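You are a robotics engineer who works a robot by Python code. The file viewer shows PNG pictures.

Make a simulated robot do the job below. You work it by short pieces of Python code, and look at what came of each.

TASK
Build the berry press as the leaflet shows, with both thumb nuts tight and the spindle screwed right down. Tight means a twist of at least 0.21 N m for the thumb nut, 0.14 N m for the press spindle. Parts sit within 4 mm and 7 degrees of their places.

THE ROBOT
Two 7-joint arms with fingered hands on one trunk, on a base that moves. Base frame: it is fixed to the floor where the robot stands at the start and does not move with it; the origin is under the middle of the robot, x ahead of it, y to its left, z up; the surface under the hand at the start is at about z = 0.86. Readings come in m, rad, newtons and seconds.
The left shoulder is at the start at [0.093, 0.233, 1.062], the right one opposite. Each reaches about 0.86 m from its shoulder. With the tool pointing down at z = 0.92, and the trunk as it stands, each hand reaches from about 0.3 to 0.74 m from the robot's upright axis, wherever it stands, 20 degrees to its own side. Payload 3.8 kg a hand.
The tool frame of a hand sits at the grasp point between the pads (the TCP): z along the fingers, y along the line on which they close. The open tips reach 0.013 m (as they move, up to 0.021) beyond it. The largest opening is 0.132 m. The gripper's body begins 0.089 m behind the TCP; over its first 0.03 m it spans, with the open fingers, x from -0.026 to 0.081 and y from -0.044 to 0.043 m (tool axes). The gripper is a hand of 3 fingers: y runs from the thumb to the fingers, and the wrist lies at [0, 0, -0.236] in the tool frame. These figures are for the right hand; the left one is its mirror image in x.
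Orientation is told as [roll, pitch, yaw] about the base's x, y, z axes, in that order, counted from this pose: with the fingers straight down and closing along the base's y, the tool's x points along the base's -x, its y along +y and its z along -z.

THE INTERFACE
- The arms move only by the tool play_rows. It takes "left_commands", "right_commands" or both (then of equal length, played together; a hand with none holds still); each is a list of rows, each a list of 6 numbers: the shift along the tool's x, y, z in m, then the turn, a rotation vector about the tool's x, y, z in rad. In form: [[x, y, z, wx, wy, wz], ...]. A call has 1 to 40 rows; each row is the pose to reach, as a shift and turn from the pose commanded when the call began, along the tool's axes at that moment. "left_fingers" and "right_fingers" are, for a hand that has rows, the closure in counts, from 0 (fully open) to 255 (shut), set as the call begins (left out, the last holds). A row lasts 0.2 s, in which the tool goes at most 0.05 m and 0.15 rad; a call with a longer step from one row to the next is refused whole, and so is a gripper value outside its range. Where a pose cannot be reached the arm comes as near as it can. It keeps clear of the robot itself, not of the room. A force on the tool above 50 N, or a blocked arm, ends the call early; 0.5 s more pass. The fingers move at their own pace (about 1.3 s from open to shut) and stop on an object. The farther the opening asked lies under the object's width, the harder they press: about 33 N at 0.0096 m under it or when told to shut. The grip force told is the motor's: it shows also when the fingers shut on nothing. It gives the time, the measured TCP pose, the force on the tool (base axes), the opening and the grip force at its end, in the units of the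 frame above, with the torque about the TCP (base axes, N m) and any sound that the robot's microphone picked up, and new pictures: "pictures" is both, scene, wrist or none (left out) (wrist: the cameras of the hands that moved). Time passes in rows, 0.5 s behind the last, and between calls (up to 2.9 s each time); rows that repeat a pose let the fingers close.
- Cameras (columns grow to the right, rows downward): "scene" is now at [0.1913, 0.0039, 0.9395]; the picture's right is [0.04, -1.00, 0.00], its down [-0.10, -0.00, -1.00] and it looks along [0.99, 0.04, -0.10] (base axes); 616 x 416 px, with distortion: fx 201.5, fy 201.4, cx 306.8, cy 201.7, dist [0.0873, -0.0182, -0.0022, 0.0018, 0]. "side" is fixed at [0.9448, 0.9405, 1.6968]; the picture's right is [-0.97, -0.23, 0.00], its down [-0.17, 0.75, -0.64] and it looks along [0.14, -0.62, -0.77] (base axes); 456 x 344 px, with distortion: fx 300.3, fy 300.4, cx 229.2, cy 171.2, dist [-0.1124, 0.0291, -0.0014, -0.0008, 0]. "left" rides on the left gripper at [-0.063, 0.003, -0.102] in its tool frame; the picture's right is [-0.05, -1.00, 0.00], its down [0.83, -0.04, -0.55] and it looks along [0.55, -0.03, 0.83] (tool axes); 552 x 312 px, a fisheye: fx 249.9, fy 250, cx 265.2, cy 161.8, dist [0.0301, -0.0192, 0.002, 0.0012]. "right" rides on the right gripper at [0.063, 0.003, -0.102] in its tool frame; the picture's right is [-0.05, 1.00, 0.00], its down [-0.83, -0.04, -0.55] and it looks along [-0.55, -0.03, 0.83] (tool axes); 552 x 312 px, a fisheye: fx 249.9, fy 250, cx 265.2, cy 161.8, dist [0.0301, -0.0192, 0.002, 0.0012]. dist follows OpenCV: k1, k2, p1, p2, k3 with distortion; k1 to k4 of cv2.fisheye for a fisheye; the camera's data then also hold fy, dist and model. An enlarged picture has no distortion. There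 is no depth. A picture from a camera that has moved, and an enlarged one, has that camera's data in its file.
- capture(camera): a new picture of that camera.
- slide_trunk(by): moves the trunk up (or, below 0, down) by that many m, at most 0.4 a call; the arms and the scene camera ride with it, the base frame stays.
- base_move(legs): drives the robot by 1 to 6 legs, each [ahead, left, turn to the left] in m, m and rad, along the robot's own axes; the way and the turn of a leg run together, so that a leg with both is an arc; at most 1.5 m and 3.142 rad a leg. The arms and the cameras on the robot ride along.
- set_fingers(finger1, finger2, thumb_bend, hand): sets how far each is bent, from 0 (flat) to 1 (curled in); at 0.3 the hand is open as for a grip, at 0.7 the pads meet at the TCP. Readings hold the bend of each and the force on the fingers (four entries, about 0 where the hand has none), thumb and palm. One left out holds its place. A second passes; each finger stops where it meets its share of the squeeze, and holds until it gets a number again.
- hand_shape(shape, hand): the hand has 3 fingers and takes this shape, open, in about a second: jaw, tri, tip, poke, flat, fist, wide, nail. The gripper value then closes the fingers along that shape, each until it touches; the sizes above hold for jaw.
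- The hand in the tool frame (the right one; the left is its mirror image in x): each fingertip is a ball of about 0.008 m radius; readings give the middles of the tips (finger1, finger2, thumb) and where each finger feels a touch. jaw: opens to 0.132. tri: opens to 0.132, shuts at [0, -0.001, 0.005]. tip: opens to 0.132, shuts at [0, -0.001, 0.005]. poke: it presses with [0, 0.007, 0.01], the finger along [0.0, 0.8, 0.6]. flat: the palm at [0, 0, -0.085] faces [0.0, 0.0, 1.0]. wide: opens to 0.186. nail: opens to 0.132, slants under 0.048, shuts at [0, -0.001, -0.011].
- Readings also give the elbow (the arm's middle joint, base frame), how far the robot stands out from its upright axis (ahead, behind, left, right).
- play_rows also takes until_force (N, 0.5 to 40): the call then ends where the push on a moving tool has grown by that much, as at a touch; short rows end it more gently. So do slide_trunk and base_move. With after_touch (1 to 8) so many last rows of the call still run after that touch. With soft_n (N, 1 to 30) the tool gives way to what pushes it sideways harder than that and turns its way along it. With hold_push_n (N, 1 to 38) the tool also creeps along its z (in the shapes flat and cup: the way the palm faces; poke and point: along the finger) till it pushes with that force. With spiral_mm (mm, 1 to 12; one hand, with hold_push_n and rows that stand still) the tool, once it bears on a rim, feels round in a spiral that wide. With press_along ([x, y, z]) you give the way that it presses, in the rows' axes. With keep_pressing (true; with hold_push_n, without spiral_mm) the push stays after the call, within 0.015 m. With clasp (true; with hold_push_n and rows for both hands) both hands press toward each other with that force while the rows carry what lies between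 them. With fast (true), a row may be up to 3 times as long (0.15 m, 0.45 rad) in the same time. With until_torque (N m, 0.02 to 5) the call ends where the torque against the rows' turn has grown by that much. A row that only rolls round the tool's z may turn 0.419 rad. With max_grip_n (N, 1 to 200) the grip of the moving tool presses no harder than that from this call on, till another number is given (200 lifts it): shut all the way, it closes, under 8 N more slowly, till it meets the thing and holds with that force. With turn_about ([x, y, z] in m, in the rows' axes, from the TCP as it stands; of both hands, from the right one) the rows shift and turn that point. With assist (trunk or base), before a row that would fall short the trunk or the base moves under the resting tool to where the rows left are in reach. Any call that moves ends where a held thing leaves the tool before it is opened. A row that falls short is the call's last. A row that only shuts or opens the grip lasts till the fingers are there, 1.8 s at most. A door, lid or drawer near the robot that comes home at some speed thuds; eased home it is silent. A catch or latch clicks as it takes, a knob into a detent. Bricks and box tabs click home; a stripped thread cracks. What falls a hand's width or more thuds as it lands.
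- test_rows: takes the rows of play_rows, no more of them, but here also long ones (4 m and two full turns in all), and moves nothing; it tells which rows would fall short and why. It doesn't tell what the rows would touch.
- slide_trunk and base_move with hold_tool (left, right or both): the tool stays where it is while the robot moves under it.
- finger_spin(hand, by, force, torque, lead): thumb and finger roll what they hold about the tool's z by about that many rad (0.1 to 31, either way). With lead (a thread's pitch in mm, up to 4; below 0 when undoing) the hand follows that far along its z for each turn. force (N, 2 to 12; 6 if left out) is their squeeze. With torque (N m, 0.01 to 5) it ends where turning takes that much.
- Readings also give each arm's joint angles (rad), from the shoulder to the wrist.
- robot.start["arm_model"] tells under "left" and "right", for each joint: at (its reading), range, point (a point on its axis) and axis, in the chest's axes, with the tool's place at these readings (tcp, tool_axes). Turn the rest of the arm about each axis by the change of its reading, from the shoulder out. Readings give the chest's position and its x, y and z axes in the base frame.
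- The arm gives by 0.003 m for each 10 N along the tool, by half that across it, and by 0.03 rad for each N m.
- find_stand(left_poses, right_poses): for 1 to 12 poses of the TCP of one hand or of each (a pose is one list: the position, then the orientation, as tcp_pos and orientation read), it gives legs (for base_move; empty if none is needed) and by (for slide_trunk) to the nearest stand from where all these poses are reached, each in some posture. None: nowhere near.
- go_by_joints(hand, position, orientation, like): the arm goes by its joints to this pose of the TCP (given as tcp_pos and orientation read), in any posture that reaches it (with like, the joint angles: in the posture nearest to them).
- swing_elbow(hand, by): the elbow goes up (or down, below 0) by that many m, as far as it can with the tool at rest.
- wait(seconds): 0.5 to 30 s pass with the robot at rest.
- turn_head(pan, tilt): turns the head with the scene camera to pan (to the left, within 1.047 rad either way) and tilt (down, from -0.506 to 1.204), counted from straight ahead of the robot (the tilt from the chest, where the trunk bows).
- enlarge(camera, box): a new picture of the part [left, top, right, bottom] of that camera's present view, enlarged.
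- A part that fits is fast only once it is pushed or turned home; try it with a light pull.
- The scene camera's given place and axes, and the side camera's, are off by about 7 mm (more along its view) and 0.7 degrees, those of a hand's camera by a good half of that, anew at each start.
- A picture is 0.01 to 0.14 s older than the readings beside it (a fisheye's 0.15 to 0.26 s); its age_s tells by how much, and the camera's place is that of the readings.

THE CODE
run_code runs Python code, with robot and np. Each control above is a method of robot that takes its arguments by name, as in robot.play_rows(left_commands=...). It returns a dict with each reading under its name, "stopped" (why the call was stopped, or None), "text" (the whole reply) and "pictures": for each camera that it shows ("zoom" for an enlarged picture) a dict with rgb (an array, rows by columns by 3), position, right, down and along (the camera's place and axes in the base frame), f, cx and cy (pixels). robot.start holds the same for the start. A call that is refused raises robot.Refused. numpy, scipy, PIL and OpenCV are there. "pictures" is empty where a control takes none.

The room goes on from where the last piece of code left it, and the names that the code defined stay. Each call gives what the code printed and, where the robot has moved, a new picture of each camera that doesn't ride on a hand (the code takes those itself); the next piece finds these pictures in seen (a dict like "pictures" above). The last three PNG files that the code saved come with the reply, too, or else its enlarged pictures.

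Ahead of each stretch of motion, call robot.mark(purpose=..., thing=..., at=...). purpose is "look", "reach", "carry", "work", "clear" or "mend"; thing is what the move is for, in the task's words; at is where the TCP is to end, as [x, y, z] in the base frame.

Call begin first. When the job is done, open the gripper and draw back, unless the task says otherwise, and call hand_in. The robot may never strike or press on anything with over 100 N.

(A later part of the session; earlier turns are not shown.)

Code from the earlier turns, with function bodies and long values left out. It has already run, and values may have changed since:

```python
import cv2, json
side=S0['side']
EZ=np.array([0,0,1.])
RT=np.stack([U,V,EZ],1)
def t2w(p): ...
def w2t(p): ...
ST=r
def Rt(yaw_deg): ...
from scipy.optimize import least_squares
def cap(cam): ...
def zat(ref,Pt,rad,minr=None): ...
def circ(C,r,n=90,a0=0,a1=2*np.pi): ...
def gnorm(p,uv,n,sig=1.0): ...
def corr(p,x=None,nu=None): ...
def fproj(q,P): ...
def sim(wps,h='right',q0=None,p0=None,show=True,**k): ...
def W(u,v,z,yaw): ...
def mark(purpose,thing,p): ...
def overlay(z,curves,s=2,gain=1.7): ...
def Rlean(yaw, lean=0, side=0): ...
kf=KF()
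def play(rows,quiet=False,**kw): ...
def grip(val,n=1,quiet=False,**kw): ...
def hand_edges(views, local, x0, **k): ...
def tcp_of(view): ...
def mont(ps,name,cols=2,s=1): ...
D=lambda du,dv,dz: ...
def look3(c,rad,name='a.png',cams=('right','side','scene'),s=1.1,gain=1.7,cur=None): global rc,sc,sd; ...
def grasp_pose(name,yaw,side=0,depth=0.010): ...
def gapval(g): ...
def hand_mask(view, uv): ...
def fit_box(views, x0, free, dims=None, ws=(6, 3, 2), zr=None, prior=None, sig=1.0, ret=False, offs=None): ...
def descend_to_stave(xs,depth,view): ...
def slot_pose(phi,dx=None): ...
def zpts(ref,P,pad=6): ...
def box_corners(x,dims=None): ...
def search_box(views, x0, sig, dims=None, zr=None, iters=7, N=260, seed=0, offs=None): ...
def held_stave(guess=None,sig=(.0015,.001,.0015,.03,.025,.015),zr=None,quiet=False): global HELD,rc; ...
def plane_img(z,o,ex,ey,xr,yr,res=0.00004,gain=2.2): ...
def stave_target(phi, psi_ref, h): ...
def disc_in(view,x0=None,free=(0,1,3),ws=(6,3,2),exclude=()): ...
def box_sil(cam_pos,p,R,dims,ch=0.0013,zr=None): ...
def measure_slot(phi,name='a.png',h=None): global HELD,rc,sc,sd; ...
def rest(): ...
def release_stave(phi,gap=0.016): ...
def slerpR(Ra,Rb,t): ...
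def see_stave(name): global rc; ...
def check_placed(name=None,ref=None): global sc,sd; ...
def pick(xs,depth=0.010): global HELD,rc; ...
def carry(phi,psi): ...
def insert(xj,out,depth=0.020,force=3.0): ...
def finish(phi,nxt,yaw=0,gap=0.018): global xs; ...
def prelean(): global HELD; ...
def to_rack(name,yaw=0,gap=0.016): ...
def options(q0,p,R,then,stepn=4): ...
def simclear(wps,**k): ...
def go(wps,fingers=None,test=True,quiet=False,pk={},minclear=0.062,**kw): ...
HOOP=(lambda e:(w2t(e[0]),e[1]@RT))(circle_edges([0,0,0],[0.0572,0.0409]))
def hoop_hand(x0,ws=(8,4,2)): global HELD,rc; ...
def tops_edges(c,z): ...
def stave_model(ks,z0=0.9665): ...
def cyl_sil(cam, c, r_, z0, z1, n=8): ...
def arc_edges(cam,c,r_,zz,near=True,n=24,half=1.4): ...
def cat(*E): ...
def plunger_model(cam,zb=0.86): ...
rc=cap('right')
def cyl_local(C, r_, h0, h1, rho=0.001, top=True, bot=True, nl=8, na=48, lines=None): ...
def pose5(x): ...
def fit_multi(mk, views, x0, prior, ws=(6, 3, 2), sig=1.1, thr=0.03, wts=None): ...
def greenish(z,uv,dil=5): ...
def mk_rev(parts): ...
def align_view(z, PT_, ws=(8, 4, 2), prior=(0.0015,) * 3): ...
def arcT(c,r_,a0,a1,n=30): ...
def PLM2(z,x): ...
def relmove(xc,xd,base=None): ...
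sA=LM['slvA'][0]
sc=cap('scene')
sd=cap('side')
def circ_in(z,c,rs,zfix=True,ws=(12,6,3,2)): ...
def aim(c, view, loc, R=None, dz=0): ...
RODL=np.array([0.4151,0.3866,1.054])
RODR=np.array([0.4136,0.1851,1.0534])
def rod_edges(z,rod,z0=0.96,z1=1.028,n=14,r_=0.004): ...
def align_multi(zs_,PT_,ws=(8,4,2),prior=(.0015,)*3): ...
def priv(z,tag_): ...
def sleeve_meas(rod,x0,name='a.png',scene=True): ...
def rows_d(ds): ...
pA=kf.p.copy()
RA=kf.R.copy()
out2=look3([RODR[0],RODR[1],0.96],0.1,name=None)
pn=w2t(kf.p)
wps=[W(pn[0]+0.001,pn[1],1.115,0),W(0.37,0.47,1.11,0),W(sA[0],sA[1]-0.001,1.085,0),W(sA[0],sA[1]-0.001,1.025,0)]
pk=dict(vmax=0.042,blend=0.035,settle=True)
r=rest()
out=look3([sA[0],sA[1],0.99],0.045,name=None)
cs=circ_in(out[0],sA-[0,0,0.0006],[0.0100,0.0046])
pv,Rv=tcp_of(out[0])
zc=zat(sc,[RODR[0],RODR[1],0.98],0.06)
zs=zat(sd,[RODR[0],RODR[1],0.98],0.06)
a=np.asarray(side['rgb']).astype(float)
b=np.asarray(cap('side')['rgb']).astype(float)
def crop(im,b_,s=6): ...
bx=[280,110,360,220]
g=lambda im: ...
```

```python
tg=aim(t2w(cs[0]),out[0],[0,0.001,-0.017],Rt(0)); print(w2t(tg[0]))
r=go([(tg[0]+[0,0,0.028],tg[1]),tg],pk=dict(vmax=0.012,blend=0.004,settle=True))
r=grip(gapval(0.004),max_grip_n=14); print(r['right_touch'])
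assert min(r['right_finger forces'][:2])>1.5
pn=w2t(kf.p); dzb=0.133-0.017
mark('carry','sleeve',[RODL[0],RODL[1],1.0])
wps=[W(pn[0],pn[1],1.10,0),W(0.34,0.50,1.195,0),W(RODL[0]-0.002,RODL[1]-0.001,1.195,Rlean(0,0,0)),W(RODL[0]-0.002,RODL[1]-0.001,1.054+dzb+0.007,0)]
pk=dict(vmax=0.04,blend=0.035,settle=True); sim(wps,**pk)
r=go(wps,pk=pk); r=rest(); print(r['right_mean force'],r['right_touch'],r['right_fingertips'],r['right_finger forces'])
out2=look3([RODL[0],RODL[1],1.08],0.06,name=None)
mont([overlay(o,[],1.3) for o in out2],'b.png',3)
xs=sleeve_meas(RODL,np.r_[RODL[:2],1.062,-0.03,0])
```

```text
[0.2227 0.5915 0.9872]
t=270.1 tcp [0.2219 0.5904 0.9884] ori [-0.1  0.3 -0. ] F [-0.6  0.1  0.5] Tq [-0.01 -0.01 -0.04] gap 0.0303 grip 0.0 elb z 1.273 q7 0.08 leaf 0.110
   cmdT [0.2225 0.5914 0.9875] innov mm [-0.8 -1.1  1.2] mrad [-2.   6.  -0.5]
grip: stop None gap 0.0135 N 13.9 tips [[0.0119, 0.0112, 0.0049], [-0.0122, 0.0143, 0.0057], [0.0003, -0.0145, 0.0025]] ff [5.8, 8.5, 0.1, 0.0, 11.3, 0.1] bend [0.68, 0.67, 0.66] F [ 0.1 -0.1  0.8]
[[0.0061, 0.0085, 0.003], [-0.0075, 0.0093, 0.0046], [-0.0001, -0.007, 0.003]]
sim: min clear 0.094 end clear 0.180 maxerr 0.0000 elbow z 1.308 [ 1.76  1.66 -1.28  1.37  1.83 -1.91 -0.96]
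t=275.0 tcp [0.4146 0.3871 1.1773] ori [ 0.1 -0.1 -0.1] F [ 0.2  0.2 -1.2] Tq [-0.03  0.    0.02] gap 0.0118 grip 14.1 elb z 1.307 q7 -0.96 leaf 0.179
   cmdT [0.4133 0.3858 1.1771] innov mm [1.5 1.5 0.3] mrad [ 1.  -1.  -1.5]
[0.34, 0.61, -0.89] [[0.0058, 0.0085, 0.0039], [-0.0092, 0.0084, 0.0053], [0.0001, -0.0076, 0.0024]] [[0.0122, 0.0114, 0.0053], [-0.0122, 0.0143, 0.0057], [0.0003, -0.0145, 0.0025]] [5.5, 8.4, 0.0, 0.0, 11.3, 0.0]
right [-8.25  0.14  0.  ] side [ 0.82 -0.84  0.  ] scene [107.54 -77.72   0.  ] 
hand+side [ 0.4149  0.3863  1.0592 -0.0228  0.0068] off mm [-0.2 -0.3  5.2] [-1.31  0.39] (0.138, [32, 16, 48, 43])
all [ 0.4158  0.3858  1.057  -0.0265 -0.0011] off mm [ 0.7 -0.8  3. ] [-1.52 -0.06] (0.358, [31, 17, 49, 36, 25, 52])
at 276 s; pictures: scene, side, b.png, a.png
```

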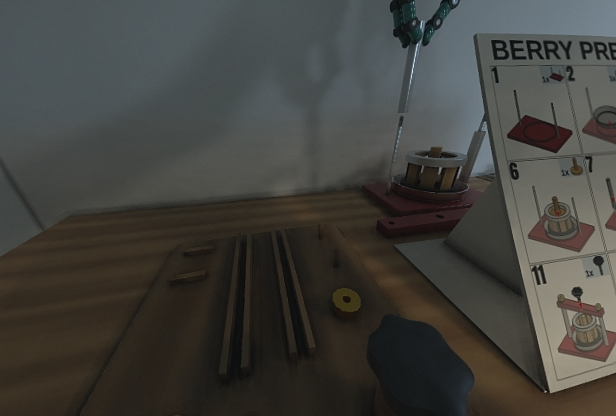

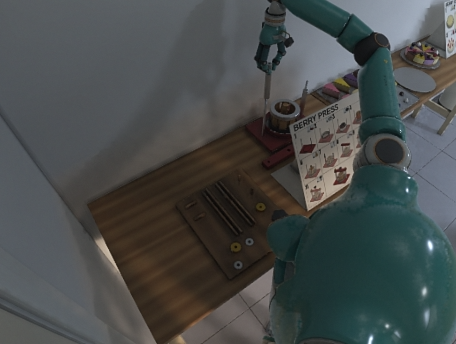

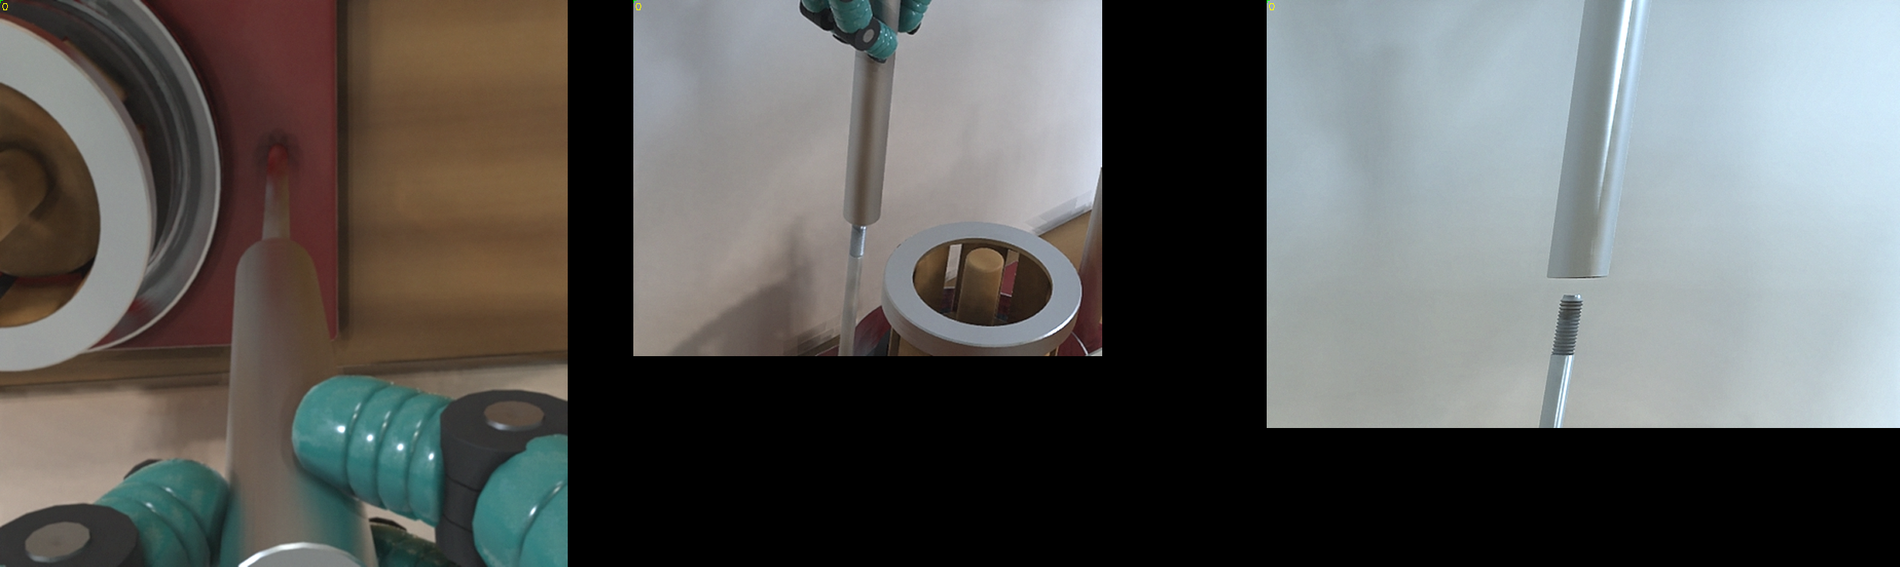

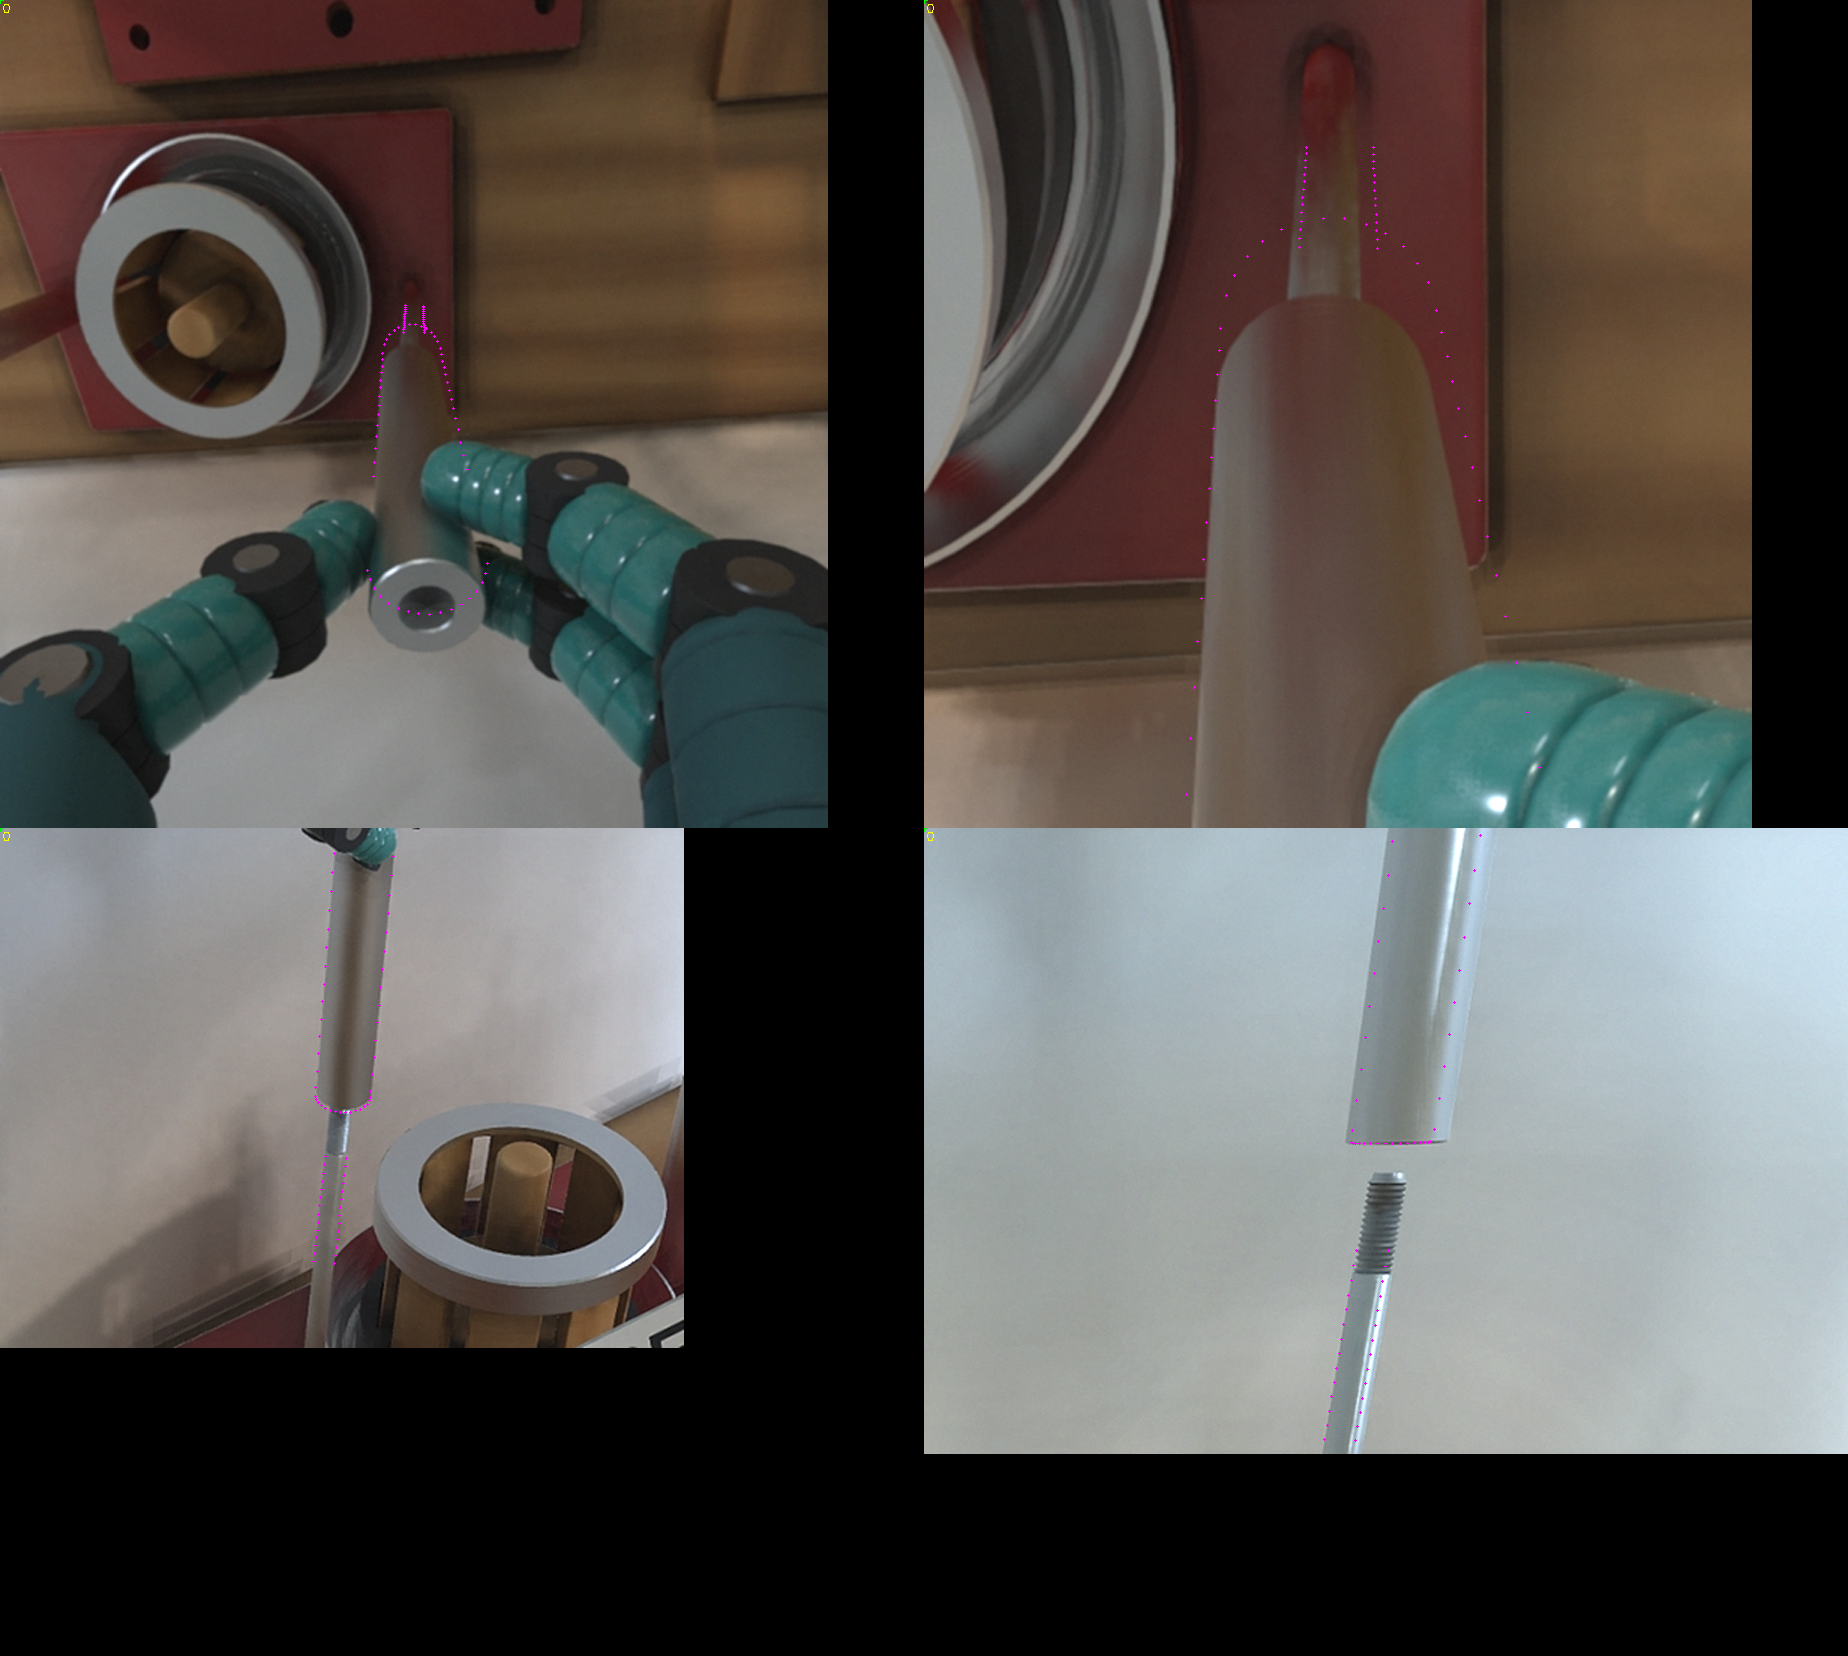

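```python
def fit_multi(mk,views,x0,prior,ws=(6,3,2),sig=1.1,thr=0.02,wts=None,near=0.0):
    x=np.array(x0,float)
    for w in ws:
        A=[]
        for i,z in enumerate(views):
            fn=mk(z,x); P,Tg=fn(x); q=corr(z); s=np.linalg.norm(P.mean(0)-q['position'])/z['f']*1000
            uv=fproj(q,P); tt=fproj(q,P+Tg*1e-4)-uv; n=np.c_[tt[:,1],-tt[:,0]]; n/=np.linalg.norm(n,axis=1,keepdims=True)
            t=np.arange(-w,w+.01,0.25); g=gnorm(z,uv[:,None]+t[None,:,None]*n[:,None],n[:,None],sig); k=g.argmax(1)
            e=uv+t[k][:,None]*n; Hh,Ww=z['rgb'].shape[:2]
            ok=(k>0)&(k<len(t)-1)&(g.max(1)>thr)&(e[:,0]>2)&(e[:,0]<Ww-3)&(e[:,1]>2)&(e[:,1]<Hh-3)&~greenish(z,uv)
            A.append((q,fn,ok,e[ok],n[ok],s*(1 if wts is None else wts[i])))
        sm=np.mean([a[5] for a in A]); c=max(0.12,w*sm/3)
        def raw(x): return np.concatenate([((fproj(q,fn(x)[0][ok])-e)*n).sum(1)*s for q,fn,ok,e,n,s in A])
        def f(x):
            r_=raw(x); return np.r_[np.sign(r_)*c*np.sqrt(np.log1p((r_/c)**2)),(x-np.array(x0))/np.array(prior)*0.3]
        x=least_squares(f,x,x_scale=0.001).x
    return x,round(float(np.median(np.abs(raw(x)))),3),[int(a[2].sum()) for a in A]
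def lat_profile(z,c,z0,z1,half=0.016,res=0.00005):
    # mean colour profile across an upright thing at c, heights z0..z1
    q=corr(z); cw=t2w([c[0],c[1],0]); d=cw-q['position']; d[2]=0; d/=np.linalg.norm(d); e=np.cross(d,EZ); t=np.arange(-half,half,res); pr=[]
    for zz in np.linspace(z0,z1,12):
        uv=fproj(q,cw+[0,0,zz]+t[:,None]*e).astype(np.float32); pr.append(cv2.remap(np.asarray(z['rgb']).astype(np.float32),uv[None,:,0],uv[None,:,1],cv2.INTER_CUBIC)[0])
    return t,np.mean(pr,0),e
def lat_edges(z,c,z0,z1,r_,rng=0.004,dr=0.0004):
    from scipy.ndimage import gaussian_filter1d as gf
    t,p,e=lat_profile(z,c,z0,z1,half=r_+rng+0.002); g=np.linalg.norm(gf(np.log(p+8),3,axis=0,order=1),axis=1); best=(-1,)
    for rr in np.arange(r_-dr,r_+dr+1e-6,0.00005):
        o=np.arange(-rng,rng,0.000025); sc_=np.sqrt(np.interp(o-rr,t,g)*np.interp(o+rr,t,g)); k=sc_.argmax()
        if sc_[k]>best[0]: best=(sc_[k],o[k],rr)
    return best[1],best[2],e,best[0]
def lat_pic(z,c,z0,z1,half=0.014):
    q=corr(z); cw=t2w([c[0],c[1],0]); d=cw-q['position']; d[2]=0; d/=np.linalg.norm(d); e=np.cross(d,EZ)
    return plane_img(z,cw+[0,0,(z0+z1)/2],e,EZ,(-half,half),(-(z1-z0)/2,(z1-z0)/2),res=0.00005,gain=1.7)
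zh2,zs2,zc2=[zat(ref,[RODL[0],RODL[1],1.06],0.02) for ref in (rc,sd,sc)]
def rel_meas(rod,vs,zb,show='a.png',r_=0.010):
    A=[];b=[];A2=[];b2=[]
    for z in vs:
        hand=z['cam']=='right'
        o1,r1,e,s1=lat_edges(z,rod,*((0.985,1.02) if hand else (1.034,1.047)),0.004 if hand else 0.0037)
        o2,r2,e,s2=lat_edges(z,rod,zb+0.003,zb+0.013,r_,rng=0.007); o3,r3,e,s3=lat_edges(z,rod,zb+0.055,zb+0.065,r_,rng=0.009)
        sl=(o3-o2)/0.052; ob=o2-sl*0.008
        print('%5s dir %s rod %.2f (r %.2f) sleeve %.2f (r %.2f,%.2f) rel %.2f tilt %.2f'%(z['cam'],(e@RT)[:2].round(2),o1*1e3,r1*1e3,ob*1e3,r2*1e3,r3*1e3,(ob-o1)*1e3,np.degrees(sl)))
        A.append((e@RT)[:2]); b.append([ob-o1,sl,o1])
    x,*_=np.linalg.lstsq(np.array(A),np.array(b),rcond=None); print('rel mm',(x[:,0]*1000).round(2),'slope deg',np.degrees(x[:,1]).round(2),'rod off',(x[:,2]*1000).round(2),'resid',((np.array(A)@x-b)[:,0]*1000).round(2))
    if show: mont([lat_pic(z,rod,1.0,1.075) for z in vs],show,3)
    return x
xr=rel_meas(RODL,[zh2,zs2,zc2],1.060)
```

```text
right dir [-0.06 -1.  ] rod 1.95 (r 4.05) sleeve 1.27 (r 10.40,9.90) rel -0.68 tilt -1.21
 side dir [-0.69 -0.73] rod -0.20 (r 3.65) sleeve 0.36 (r 9.85,9.85) rel 0.56 tilt -1.16
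scene dir [-0.59 -0.81] rod -0.15 (r 3.40) sleeve 1.12 (r 10.00,9.85) rel 1.27 tilt -7.66
rel mm [-2.23  0.72] slope deg [4.47 1.64] rod off [ 2.74 -2.09] resid [ 0.1   0.45 -0.53]
at 276 s; pictures: a.png
```

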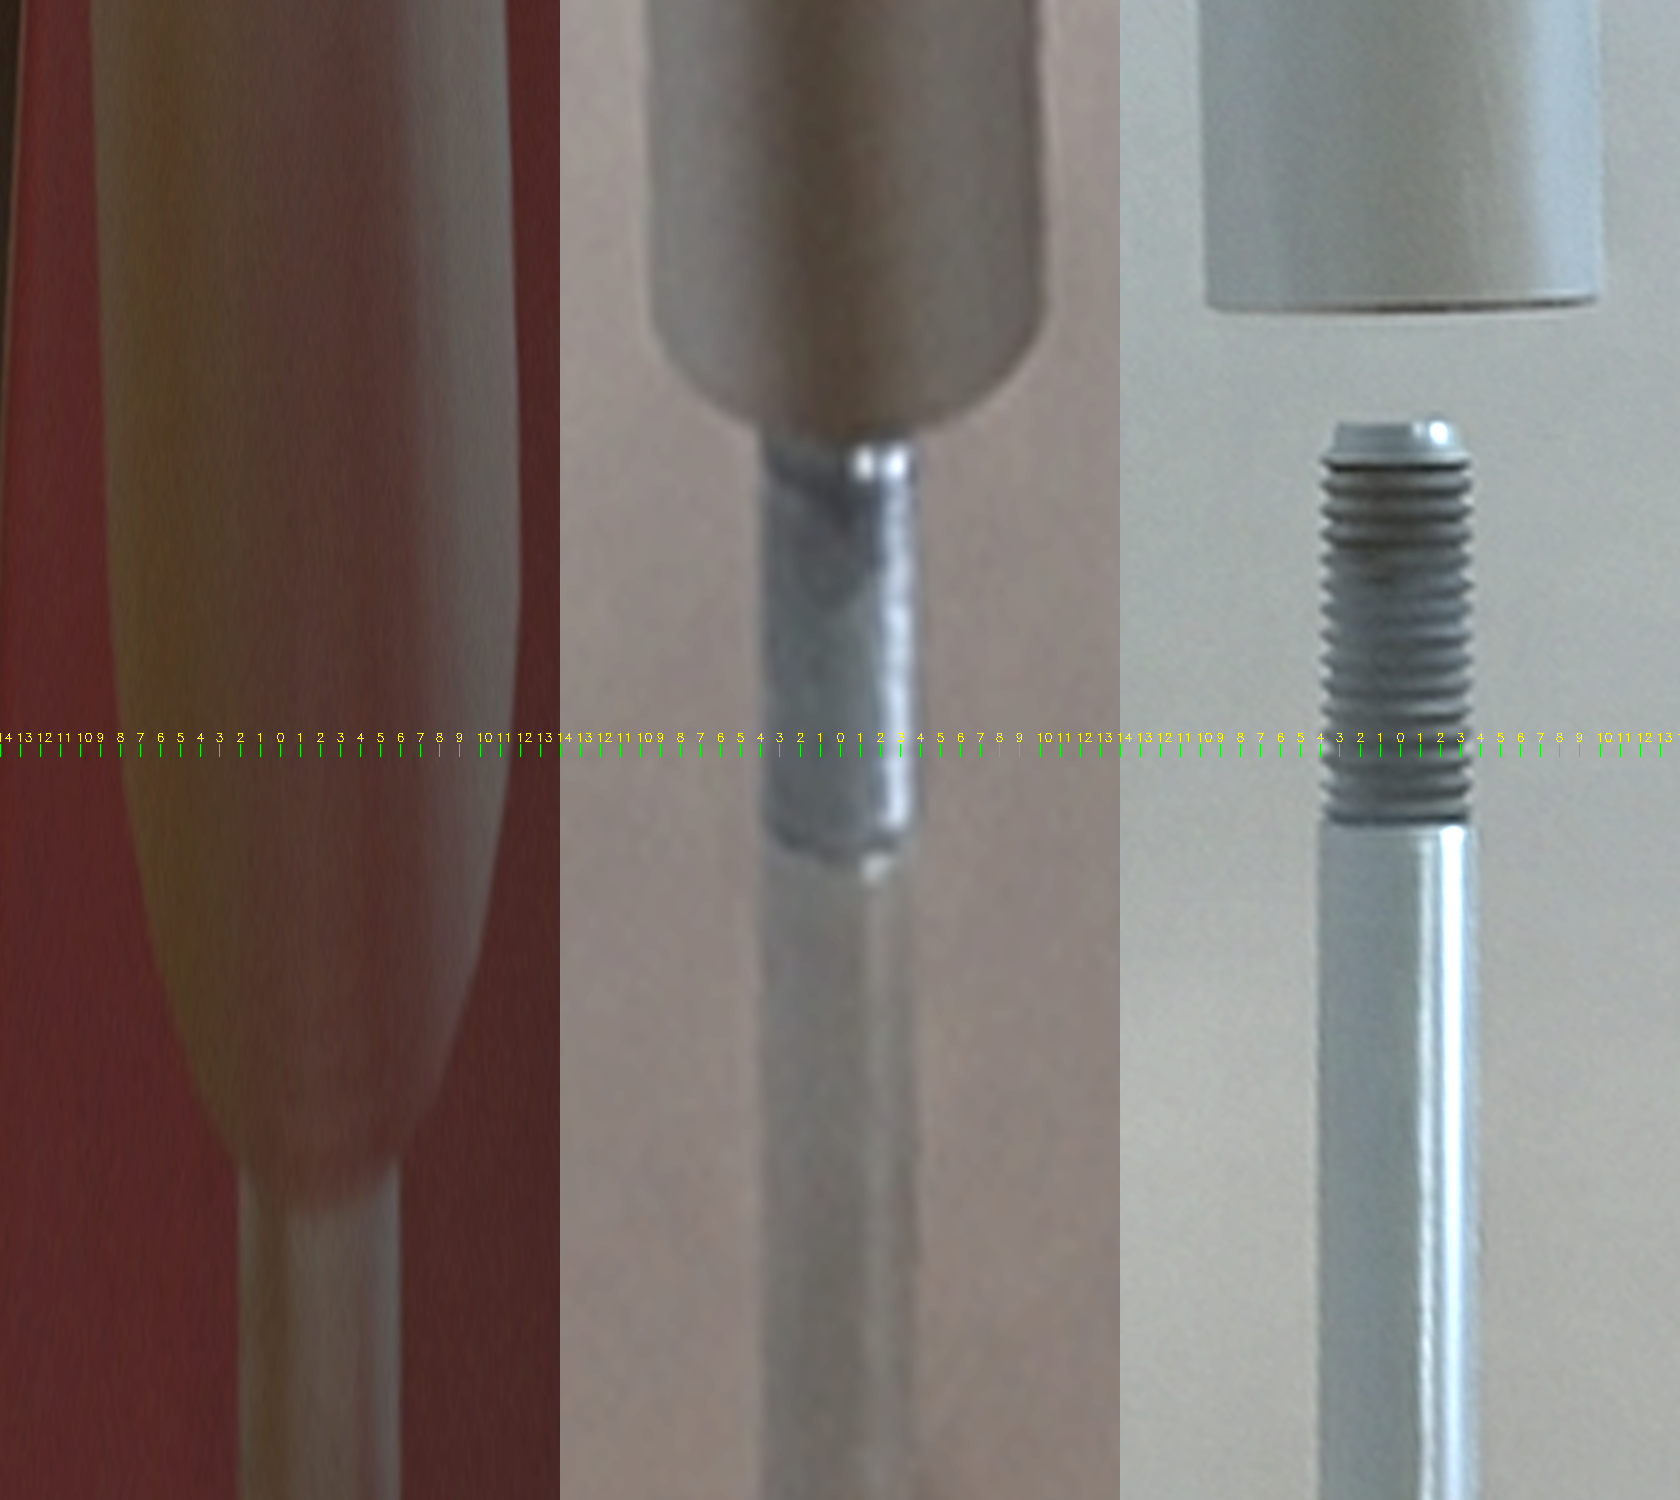

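```python
def rel_meas(rod,zb,show='a.png',r_=0.010,cams=('right','side','scene')):
    global rc,sd,sc
    rc,sd,sc=cap('right'),cap('side'),cap('scene')
    vs=[zat(ref,[rod[0],rod[1],1.06],0.02) for ref in (rc,sd,sc) if ref['cam'] in cams]; M=[]
    for z in vs:
        hand=z['cam']=='right'
        o1,r1,e,s1=lat_edges(z,rod,*((0.985,1.012) if hand else (1.036,1.047)),0.004 if hand else 0.0037)
        o2,r2,e,s2=lat_edges(z,rod,zb+0.002,zb+0.012,r_,rng=0.007)
        sl=(lat_edges(z,rod,zb+0.05,zb+0.06,r_,rng=0.009)[0]-o2)/0.048 if z['cam']!='scene' else np.nan
        M.append([*(e@RT)[:2],o2-o1,sl]); print('%5s dir %s rod %.2f (r %.2f) sleeve %.2f (r %.2f) rel %.2f tilt %.2f'%(z['cam'],(e@RT)[:2].round(2),o1*1e3,r1*1e3,o2*1e3,r2*1e3,(o2-o1)*1e3,np.degrees(sl)))
    M=np.array(M); sl=np.linalg.solve(M[:2,:2],M[:2,3]); d=np.linalg.lstsq(M[:,:2],M[:,2],rcond=None)[0]-0.007*sl
    print('rel mm',(d*1000).round(2),'slope deg',np.degrees(sl).round(2))
    if show: mont([lat_pic(z,rod,1.005,1.075) for z in vs],show,3,s=0.7)
    return np.r_[rod[:2]+d,zb,-sl[1],sl[0]]
xs=np.r_[RODL[:2]+[-0.0014,0.00065],1.0595,np.radians([-1.2,0.4])]
r=go([relmove(xs,np.r_[RODL[:2],1.056,0,0])],pk=dict(vmax=0.002,wmax=0.008,settle=True)); r=rest()
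xs=rel_meas(RODL,1.056)
```

```text
t=276.8 tcp [0.4142 0.3838 1.1728] ori [ 1.  -0.3  0. ] F [-0.3 -0.3 -0.6] Tq [-0.   -0.01  0.  ] gap 0.0119 grip 14.5 elb z 1.305 q7 -0.97 leaf 0.179
   cmdT [0.414  0.3829 1.1735] innov mm [ 0.2  1.  -0.7] mrad [-3.9  2.   0.7]
right dir [-0. -1.] rod 1.35 (r 4.05) sleeve 2.35 (r 10.25) rel 1.00 tilt -1.25
 side dir [-0.69 -0.73] rod -0.20 (r 3.65) sleeve 1.20 (r 9.80) rel 1.40 tilt -0.60
scene dir [-0.59 -0.81] rod -0.15 (r 3.45) sleeve 1.20 (r 10.00) rel 1.35 tilt nan
rel mm [-0.91 -1.15] slope deg [-0.46  1.25]
at 277 s; pictures: scene, side, a.png
```

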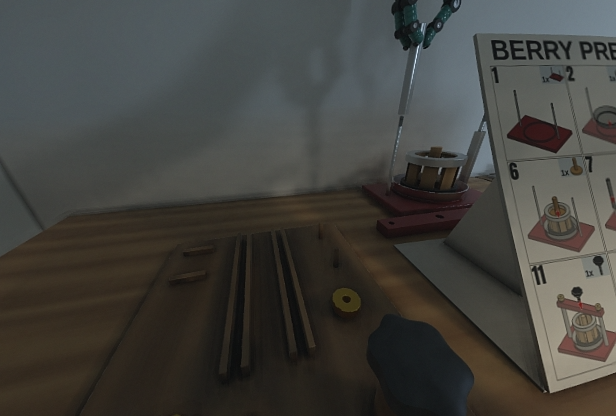

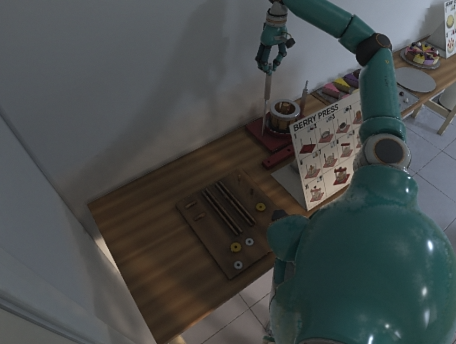

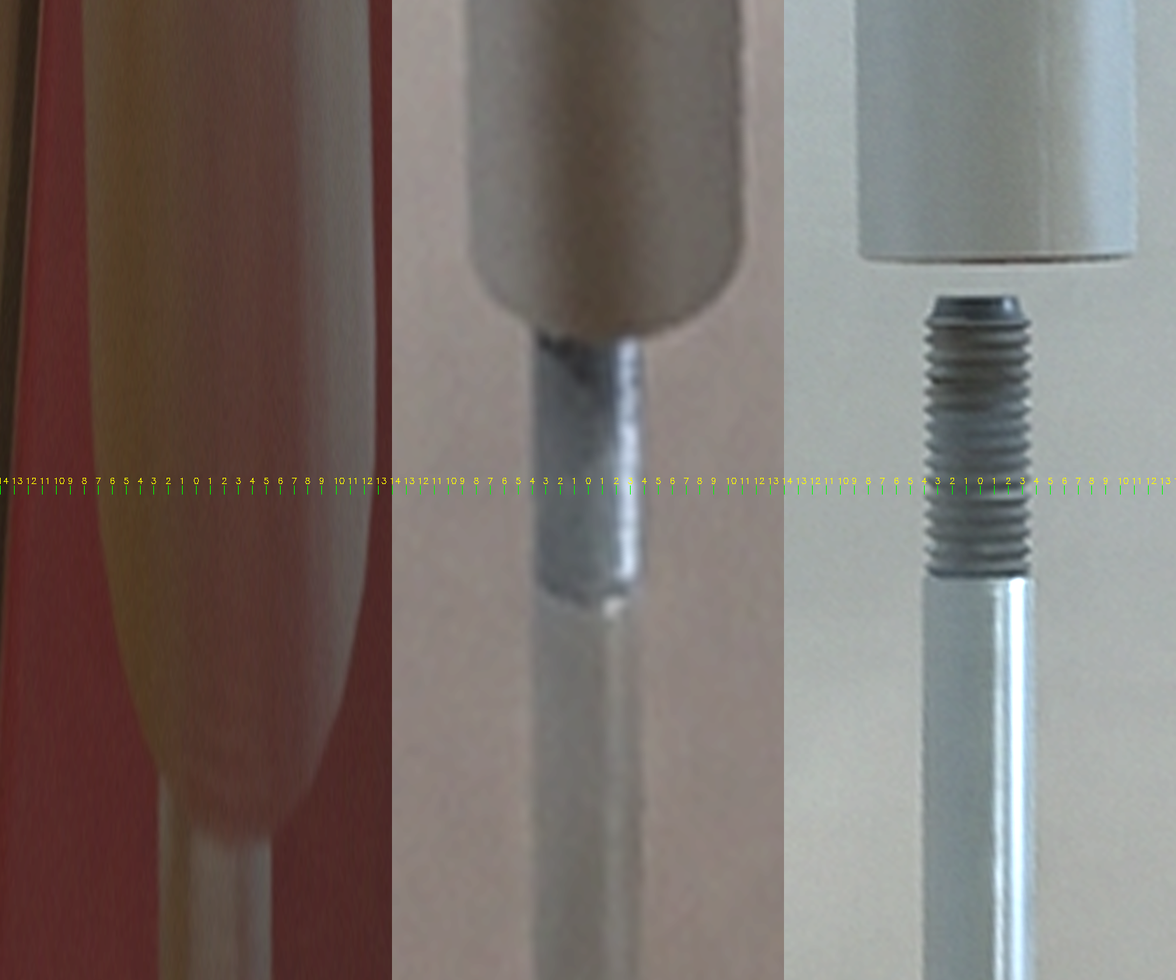

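```python
zh2=zat(rc,[RODL[0],RODL[1],1.06],0.02)
print([ (z0,round(lat_edges(zh2,RODL,z0,z0+0.015,0.004)[0]*1e3,2)) for z0 in (0.93,0.95,0.97,0.99)])
r=play(rows_d([(0.0006,0.0008,-0.0006),(0.0009,0.0011,-0.0011)])); r=rest()
xs=rel_meas(RODL,1.055)
```

```text
[(0.93, np.float64(1.5)), (0.95, np.float64(1.4)), (0.97, np.float64(1.35)), (0.99, np.float64(1.35))]
t=277.9 tcp [0.4156 0.3849 1.1717] ori [ 1.  -0.3 -0.1] F [-1.2 -0.7 -1.2] Tq [0.01 0.02 0.01] gap 0.0119 grip 14.0 elb z 1.305 q7 -0.96 leaf 0.178
   cmdT [0.415  0.3843 1.1724] innov mm [ 0.9  0.8 -0.4] mrad [-2.   1.6 -2.5]
right dir [-0.01 -1.  ] rod 2.00 (r 4.00) sleeve 2.15 (r 9.95) rel 0.15 tilt -1.19
 side dir [-0.69 -0.73] rod -0.20 (r 3.65) sleeve -0.35 (r 9.85) rel -0.15 tilt -0.60
scene dir [-0.59 -0.81] rod -0.20 (r 3.45) sleeve -0.30 (r 10.00) rel -0.10 tilt nan
rel mm [ 0.43 -0.3 ] slope deg [-0.39  1.2 ]
at 278 s; pictures: scene, side, a.png
```

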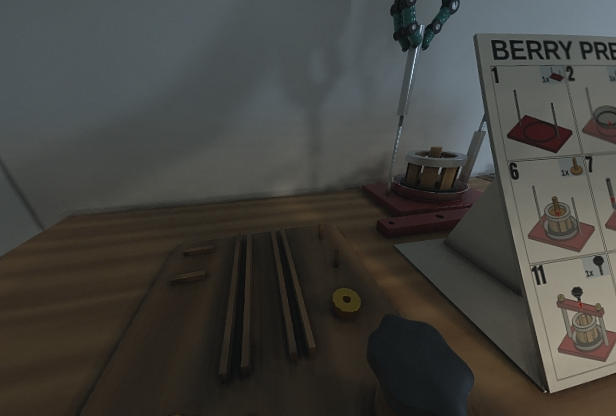

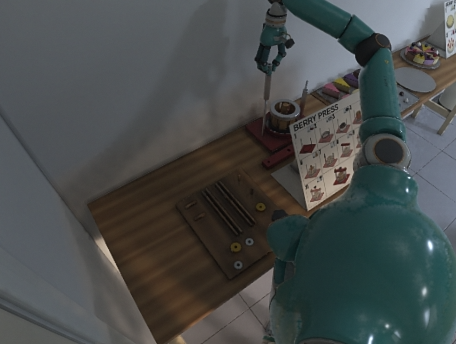

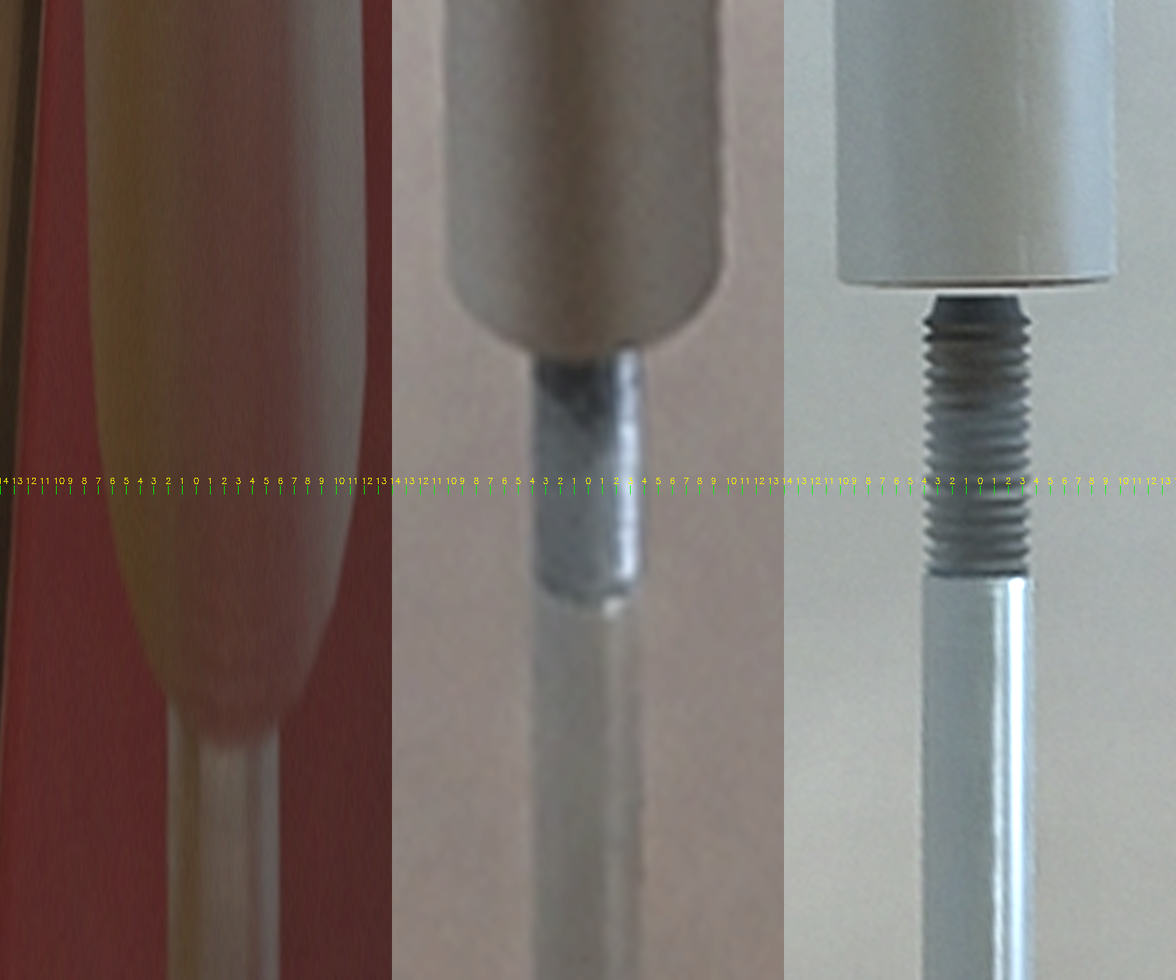

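```python
zt=zat(rc,[RODL[0],RODL[1],1.188],0.03); ct=circ_in(zt,[RODL[0],RODL[1],1.187],[0.0098,0.0046],zfix=False,ws=(20,10,4,2)); print('top',ct)
dvtop=ct[0][1]-(RODL[1]-0.002); print('top off v',dvtop)
r=play(rows_d([(-0.0002,0.0002,-zz) for zz in (0.0008,0.0018,0.003,0.0045,0.007,0.011,0.016)]),until_force=2.5)
if not r['stopped']:
    pA=kf.p.copy(); RA=kf.R.copy(); dv=-float(np.clip(dvtop,-0.003,0.003))
    r=go([(pA+D(0.0004,dv,-0.05),RA),(pA+D(0.0004,dv,-0.157),RA)],pk=dict(vmax=0.014))
    r=play([[0.0]*6]*3,hold_push_n=2)
out2=look3([RODL[0],RODL[1],0.96],0.1,name=None)
mont([overlay(o,[],1.3) for o in out2],'b.png',3)
```

```text
top (array([0.4149, 0.387 , 1.1901]), 0.039, [78])
top off v 0.0024381898529283186
t=280.3 tcp [0.4144 0.3833 1.155 ] ori [ 1.  -0.3 -0.1] F [ 0.6 -0.2 -1. ] Tq [ 0.03 -0.   -0.01] gap 0.0119 grip 13.8 elb z 1.303 q7 -0.96 leaf 0.177
   cmdT [0.4148 0.3845 1.1562] innov mm [-0.4 -1.3 -1.3] mrad [-1.5  1.2 -2.1]
t=283.2 tcp [0.4152 0.3836 0.9989] ori [ 1.  -0.3 -0.1] F [-2.2  0.5 -0.9] Tq [ 0.02 -0.02  0.  ] gap 0.0124 grip 13.9 elb z 1.275 q7 -0.94 leaf 0.138
   cmdT [0.4152 0.3822 0.9992] innov mm [ 0.3  1.5 -0. ] mrad [-1.4  1.  -1.8]
t=284.1 tcp [0.414  0.3824 0.9968] ori [ 1.  -0.3 -0. ] F [-2.1  0.5  0.4] Tq [0.04 0.03 0.02] gap 0.0123 grip 13.7 elb z 1.276 q7 -0.94 leaf 0.137
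   cmdT [0.4151 0.3822 0.9967] innov mm [-0.9  0.2 -2.5] mrad [-2.3 -0.1  0.4]
at 284 s; pictures: scene, side, b.png
```

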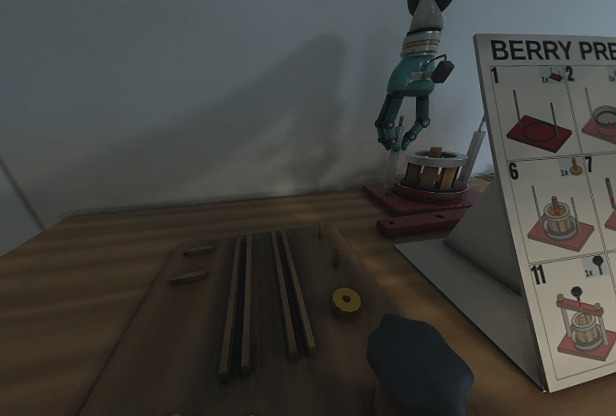

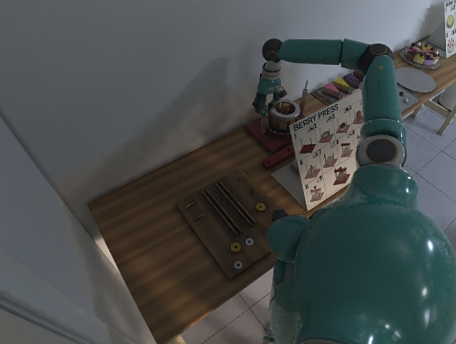

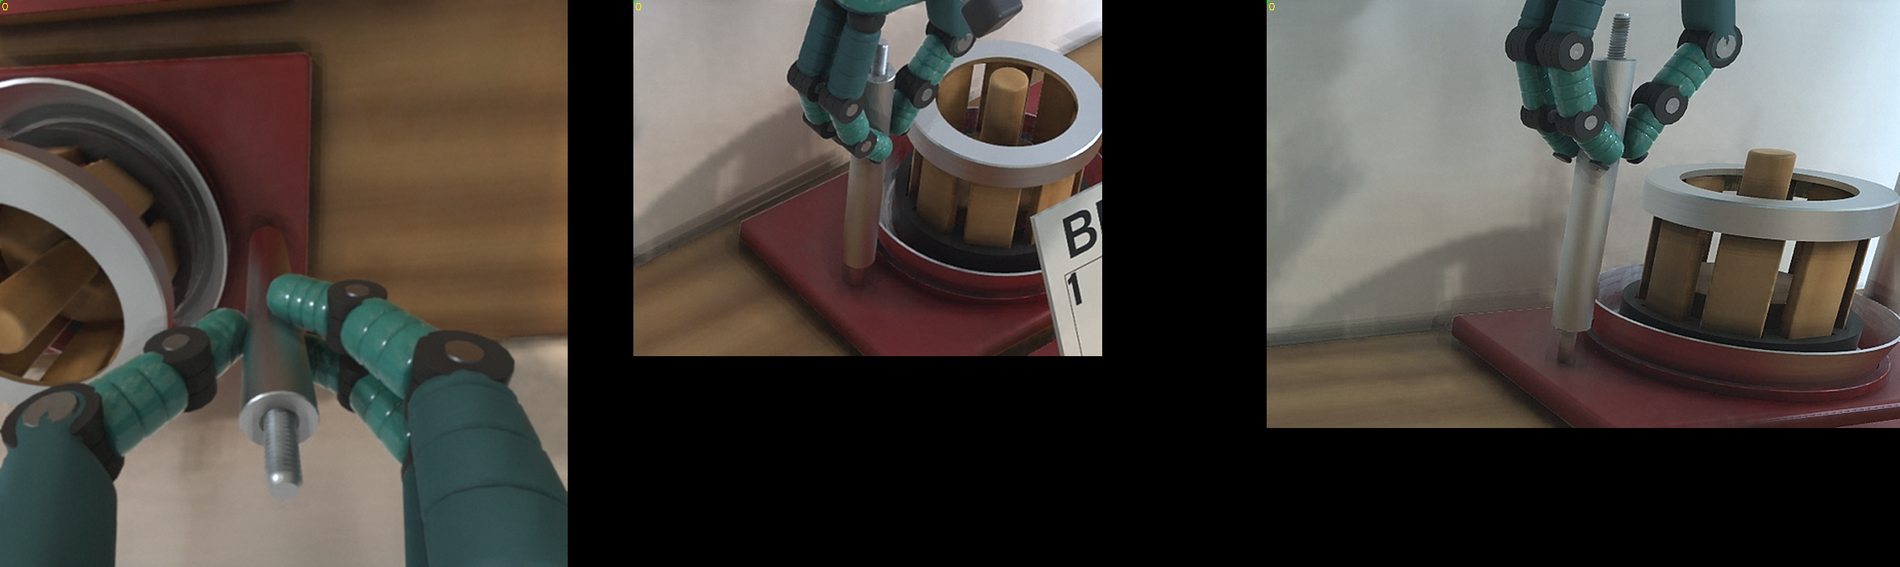

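```python
za_=zat(sc,[RODL[0],RODL[1],0.895],0.02); zb_=zat(sc,[RODL[0],RODL[1],1.04],0.02); zc_=zat(sd,[RODL[0],RODL[1],0.895],0.02); zd_=zat(sc,[RODR[0],RODR[1],1.02],0.02)
mont([lat_pic(za_,RODL,0.87,0.92),lat_pic(zc_,RODL,0.87,0.92),lat_pic(zb_,RODL,1.01,1.06),lat_pic(zd_,RODR,0.99,1.04)],'a.png',4,s=0.8)
zc=zat(sc,[0.4136,0.2844,0.95],0.06); zs=zat(sd,[0.4136,0.2844,0.95],0.06)
print('hoop',hand_edges([zc,zs],HOOP,[0.4135,0.2845,0.971,0,0,0],ws=(5,3,2),prior=[.005]*3+[1e-4,.02,.02])[0])
print(ST['right_touch'],ST['right_finger forces'],ST['right_fingertips'])
```

```text
hoop (array([ 0.4133,  0.285 ,  0.9703, -0.    , -0.0004,  0.0012]), 0.114, 251)
[[0.0057, 0.0073, 0.0039], [-0.0095, 0.0105, 0.0049], [-0.0014, -0.007, 0.0033]] [4.5, 10.6, 0.1, 0.0, 11.1, 0.0] [[0.0124, 0.0105, 0.0043], [-0.0118, 0.0136, 0.0053], [0.0003, -0.0126, 0.0024]]
at 284 s; pictures: a.png
```

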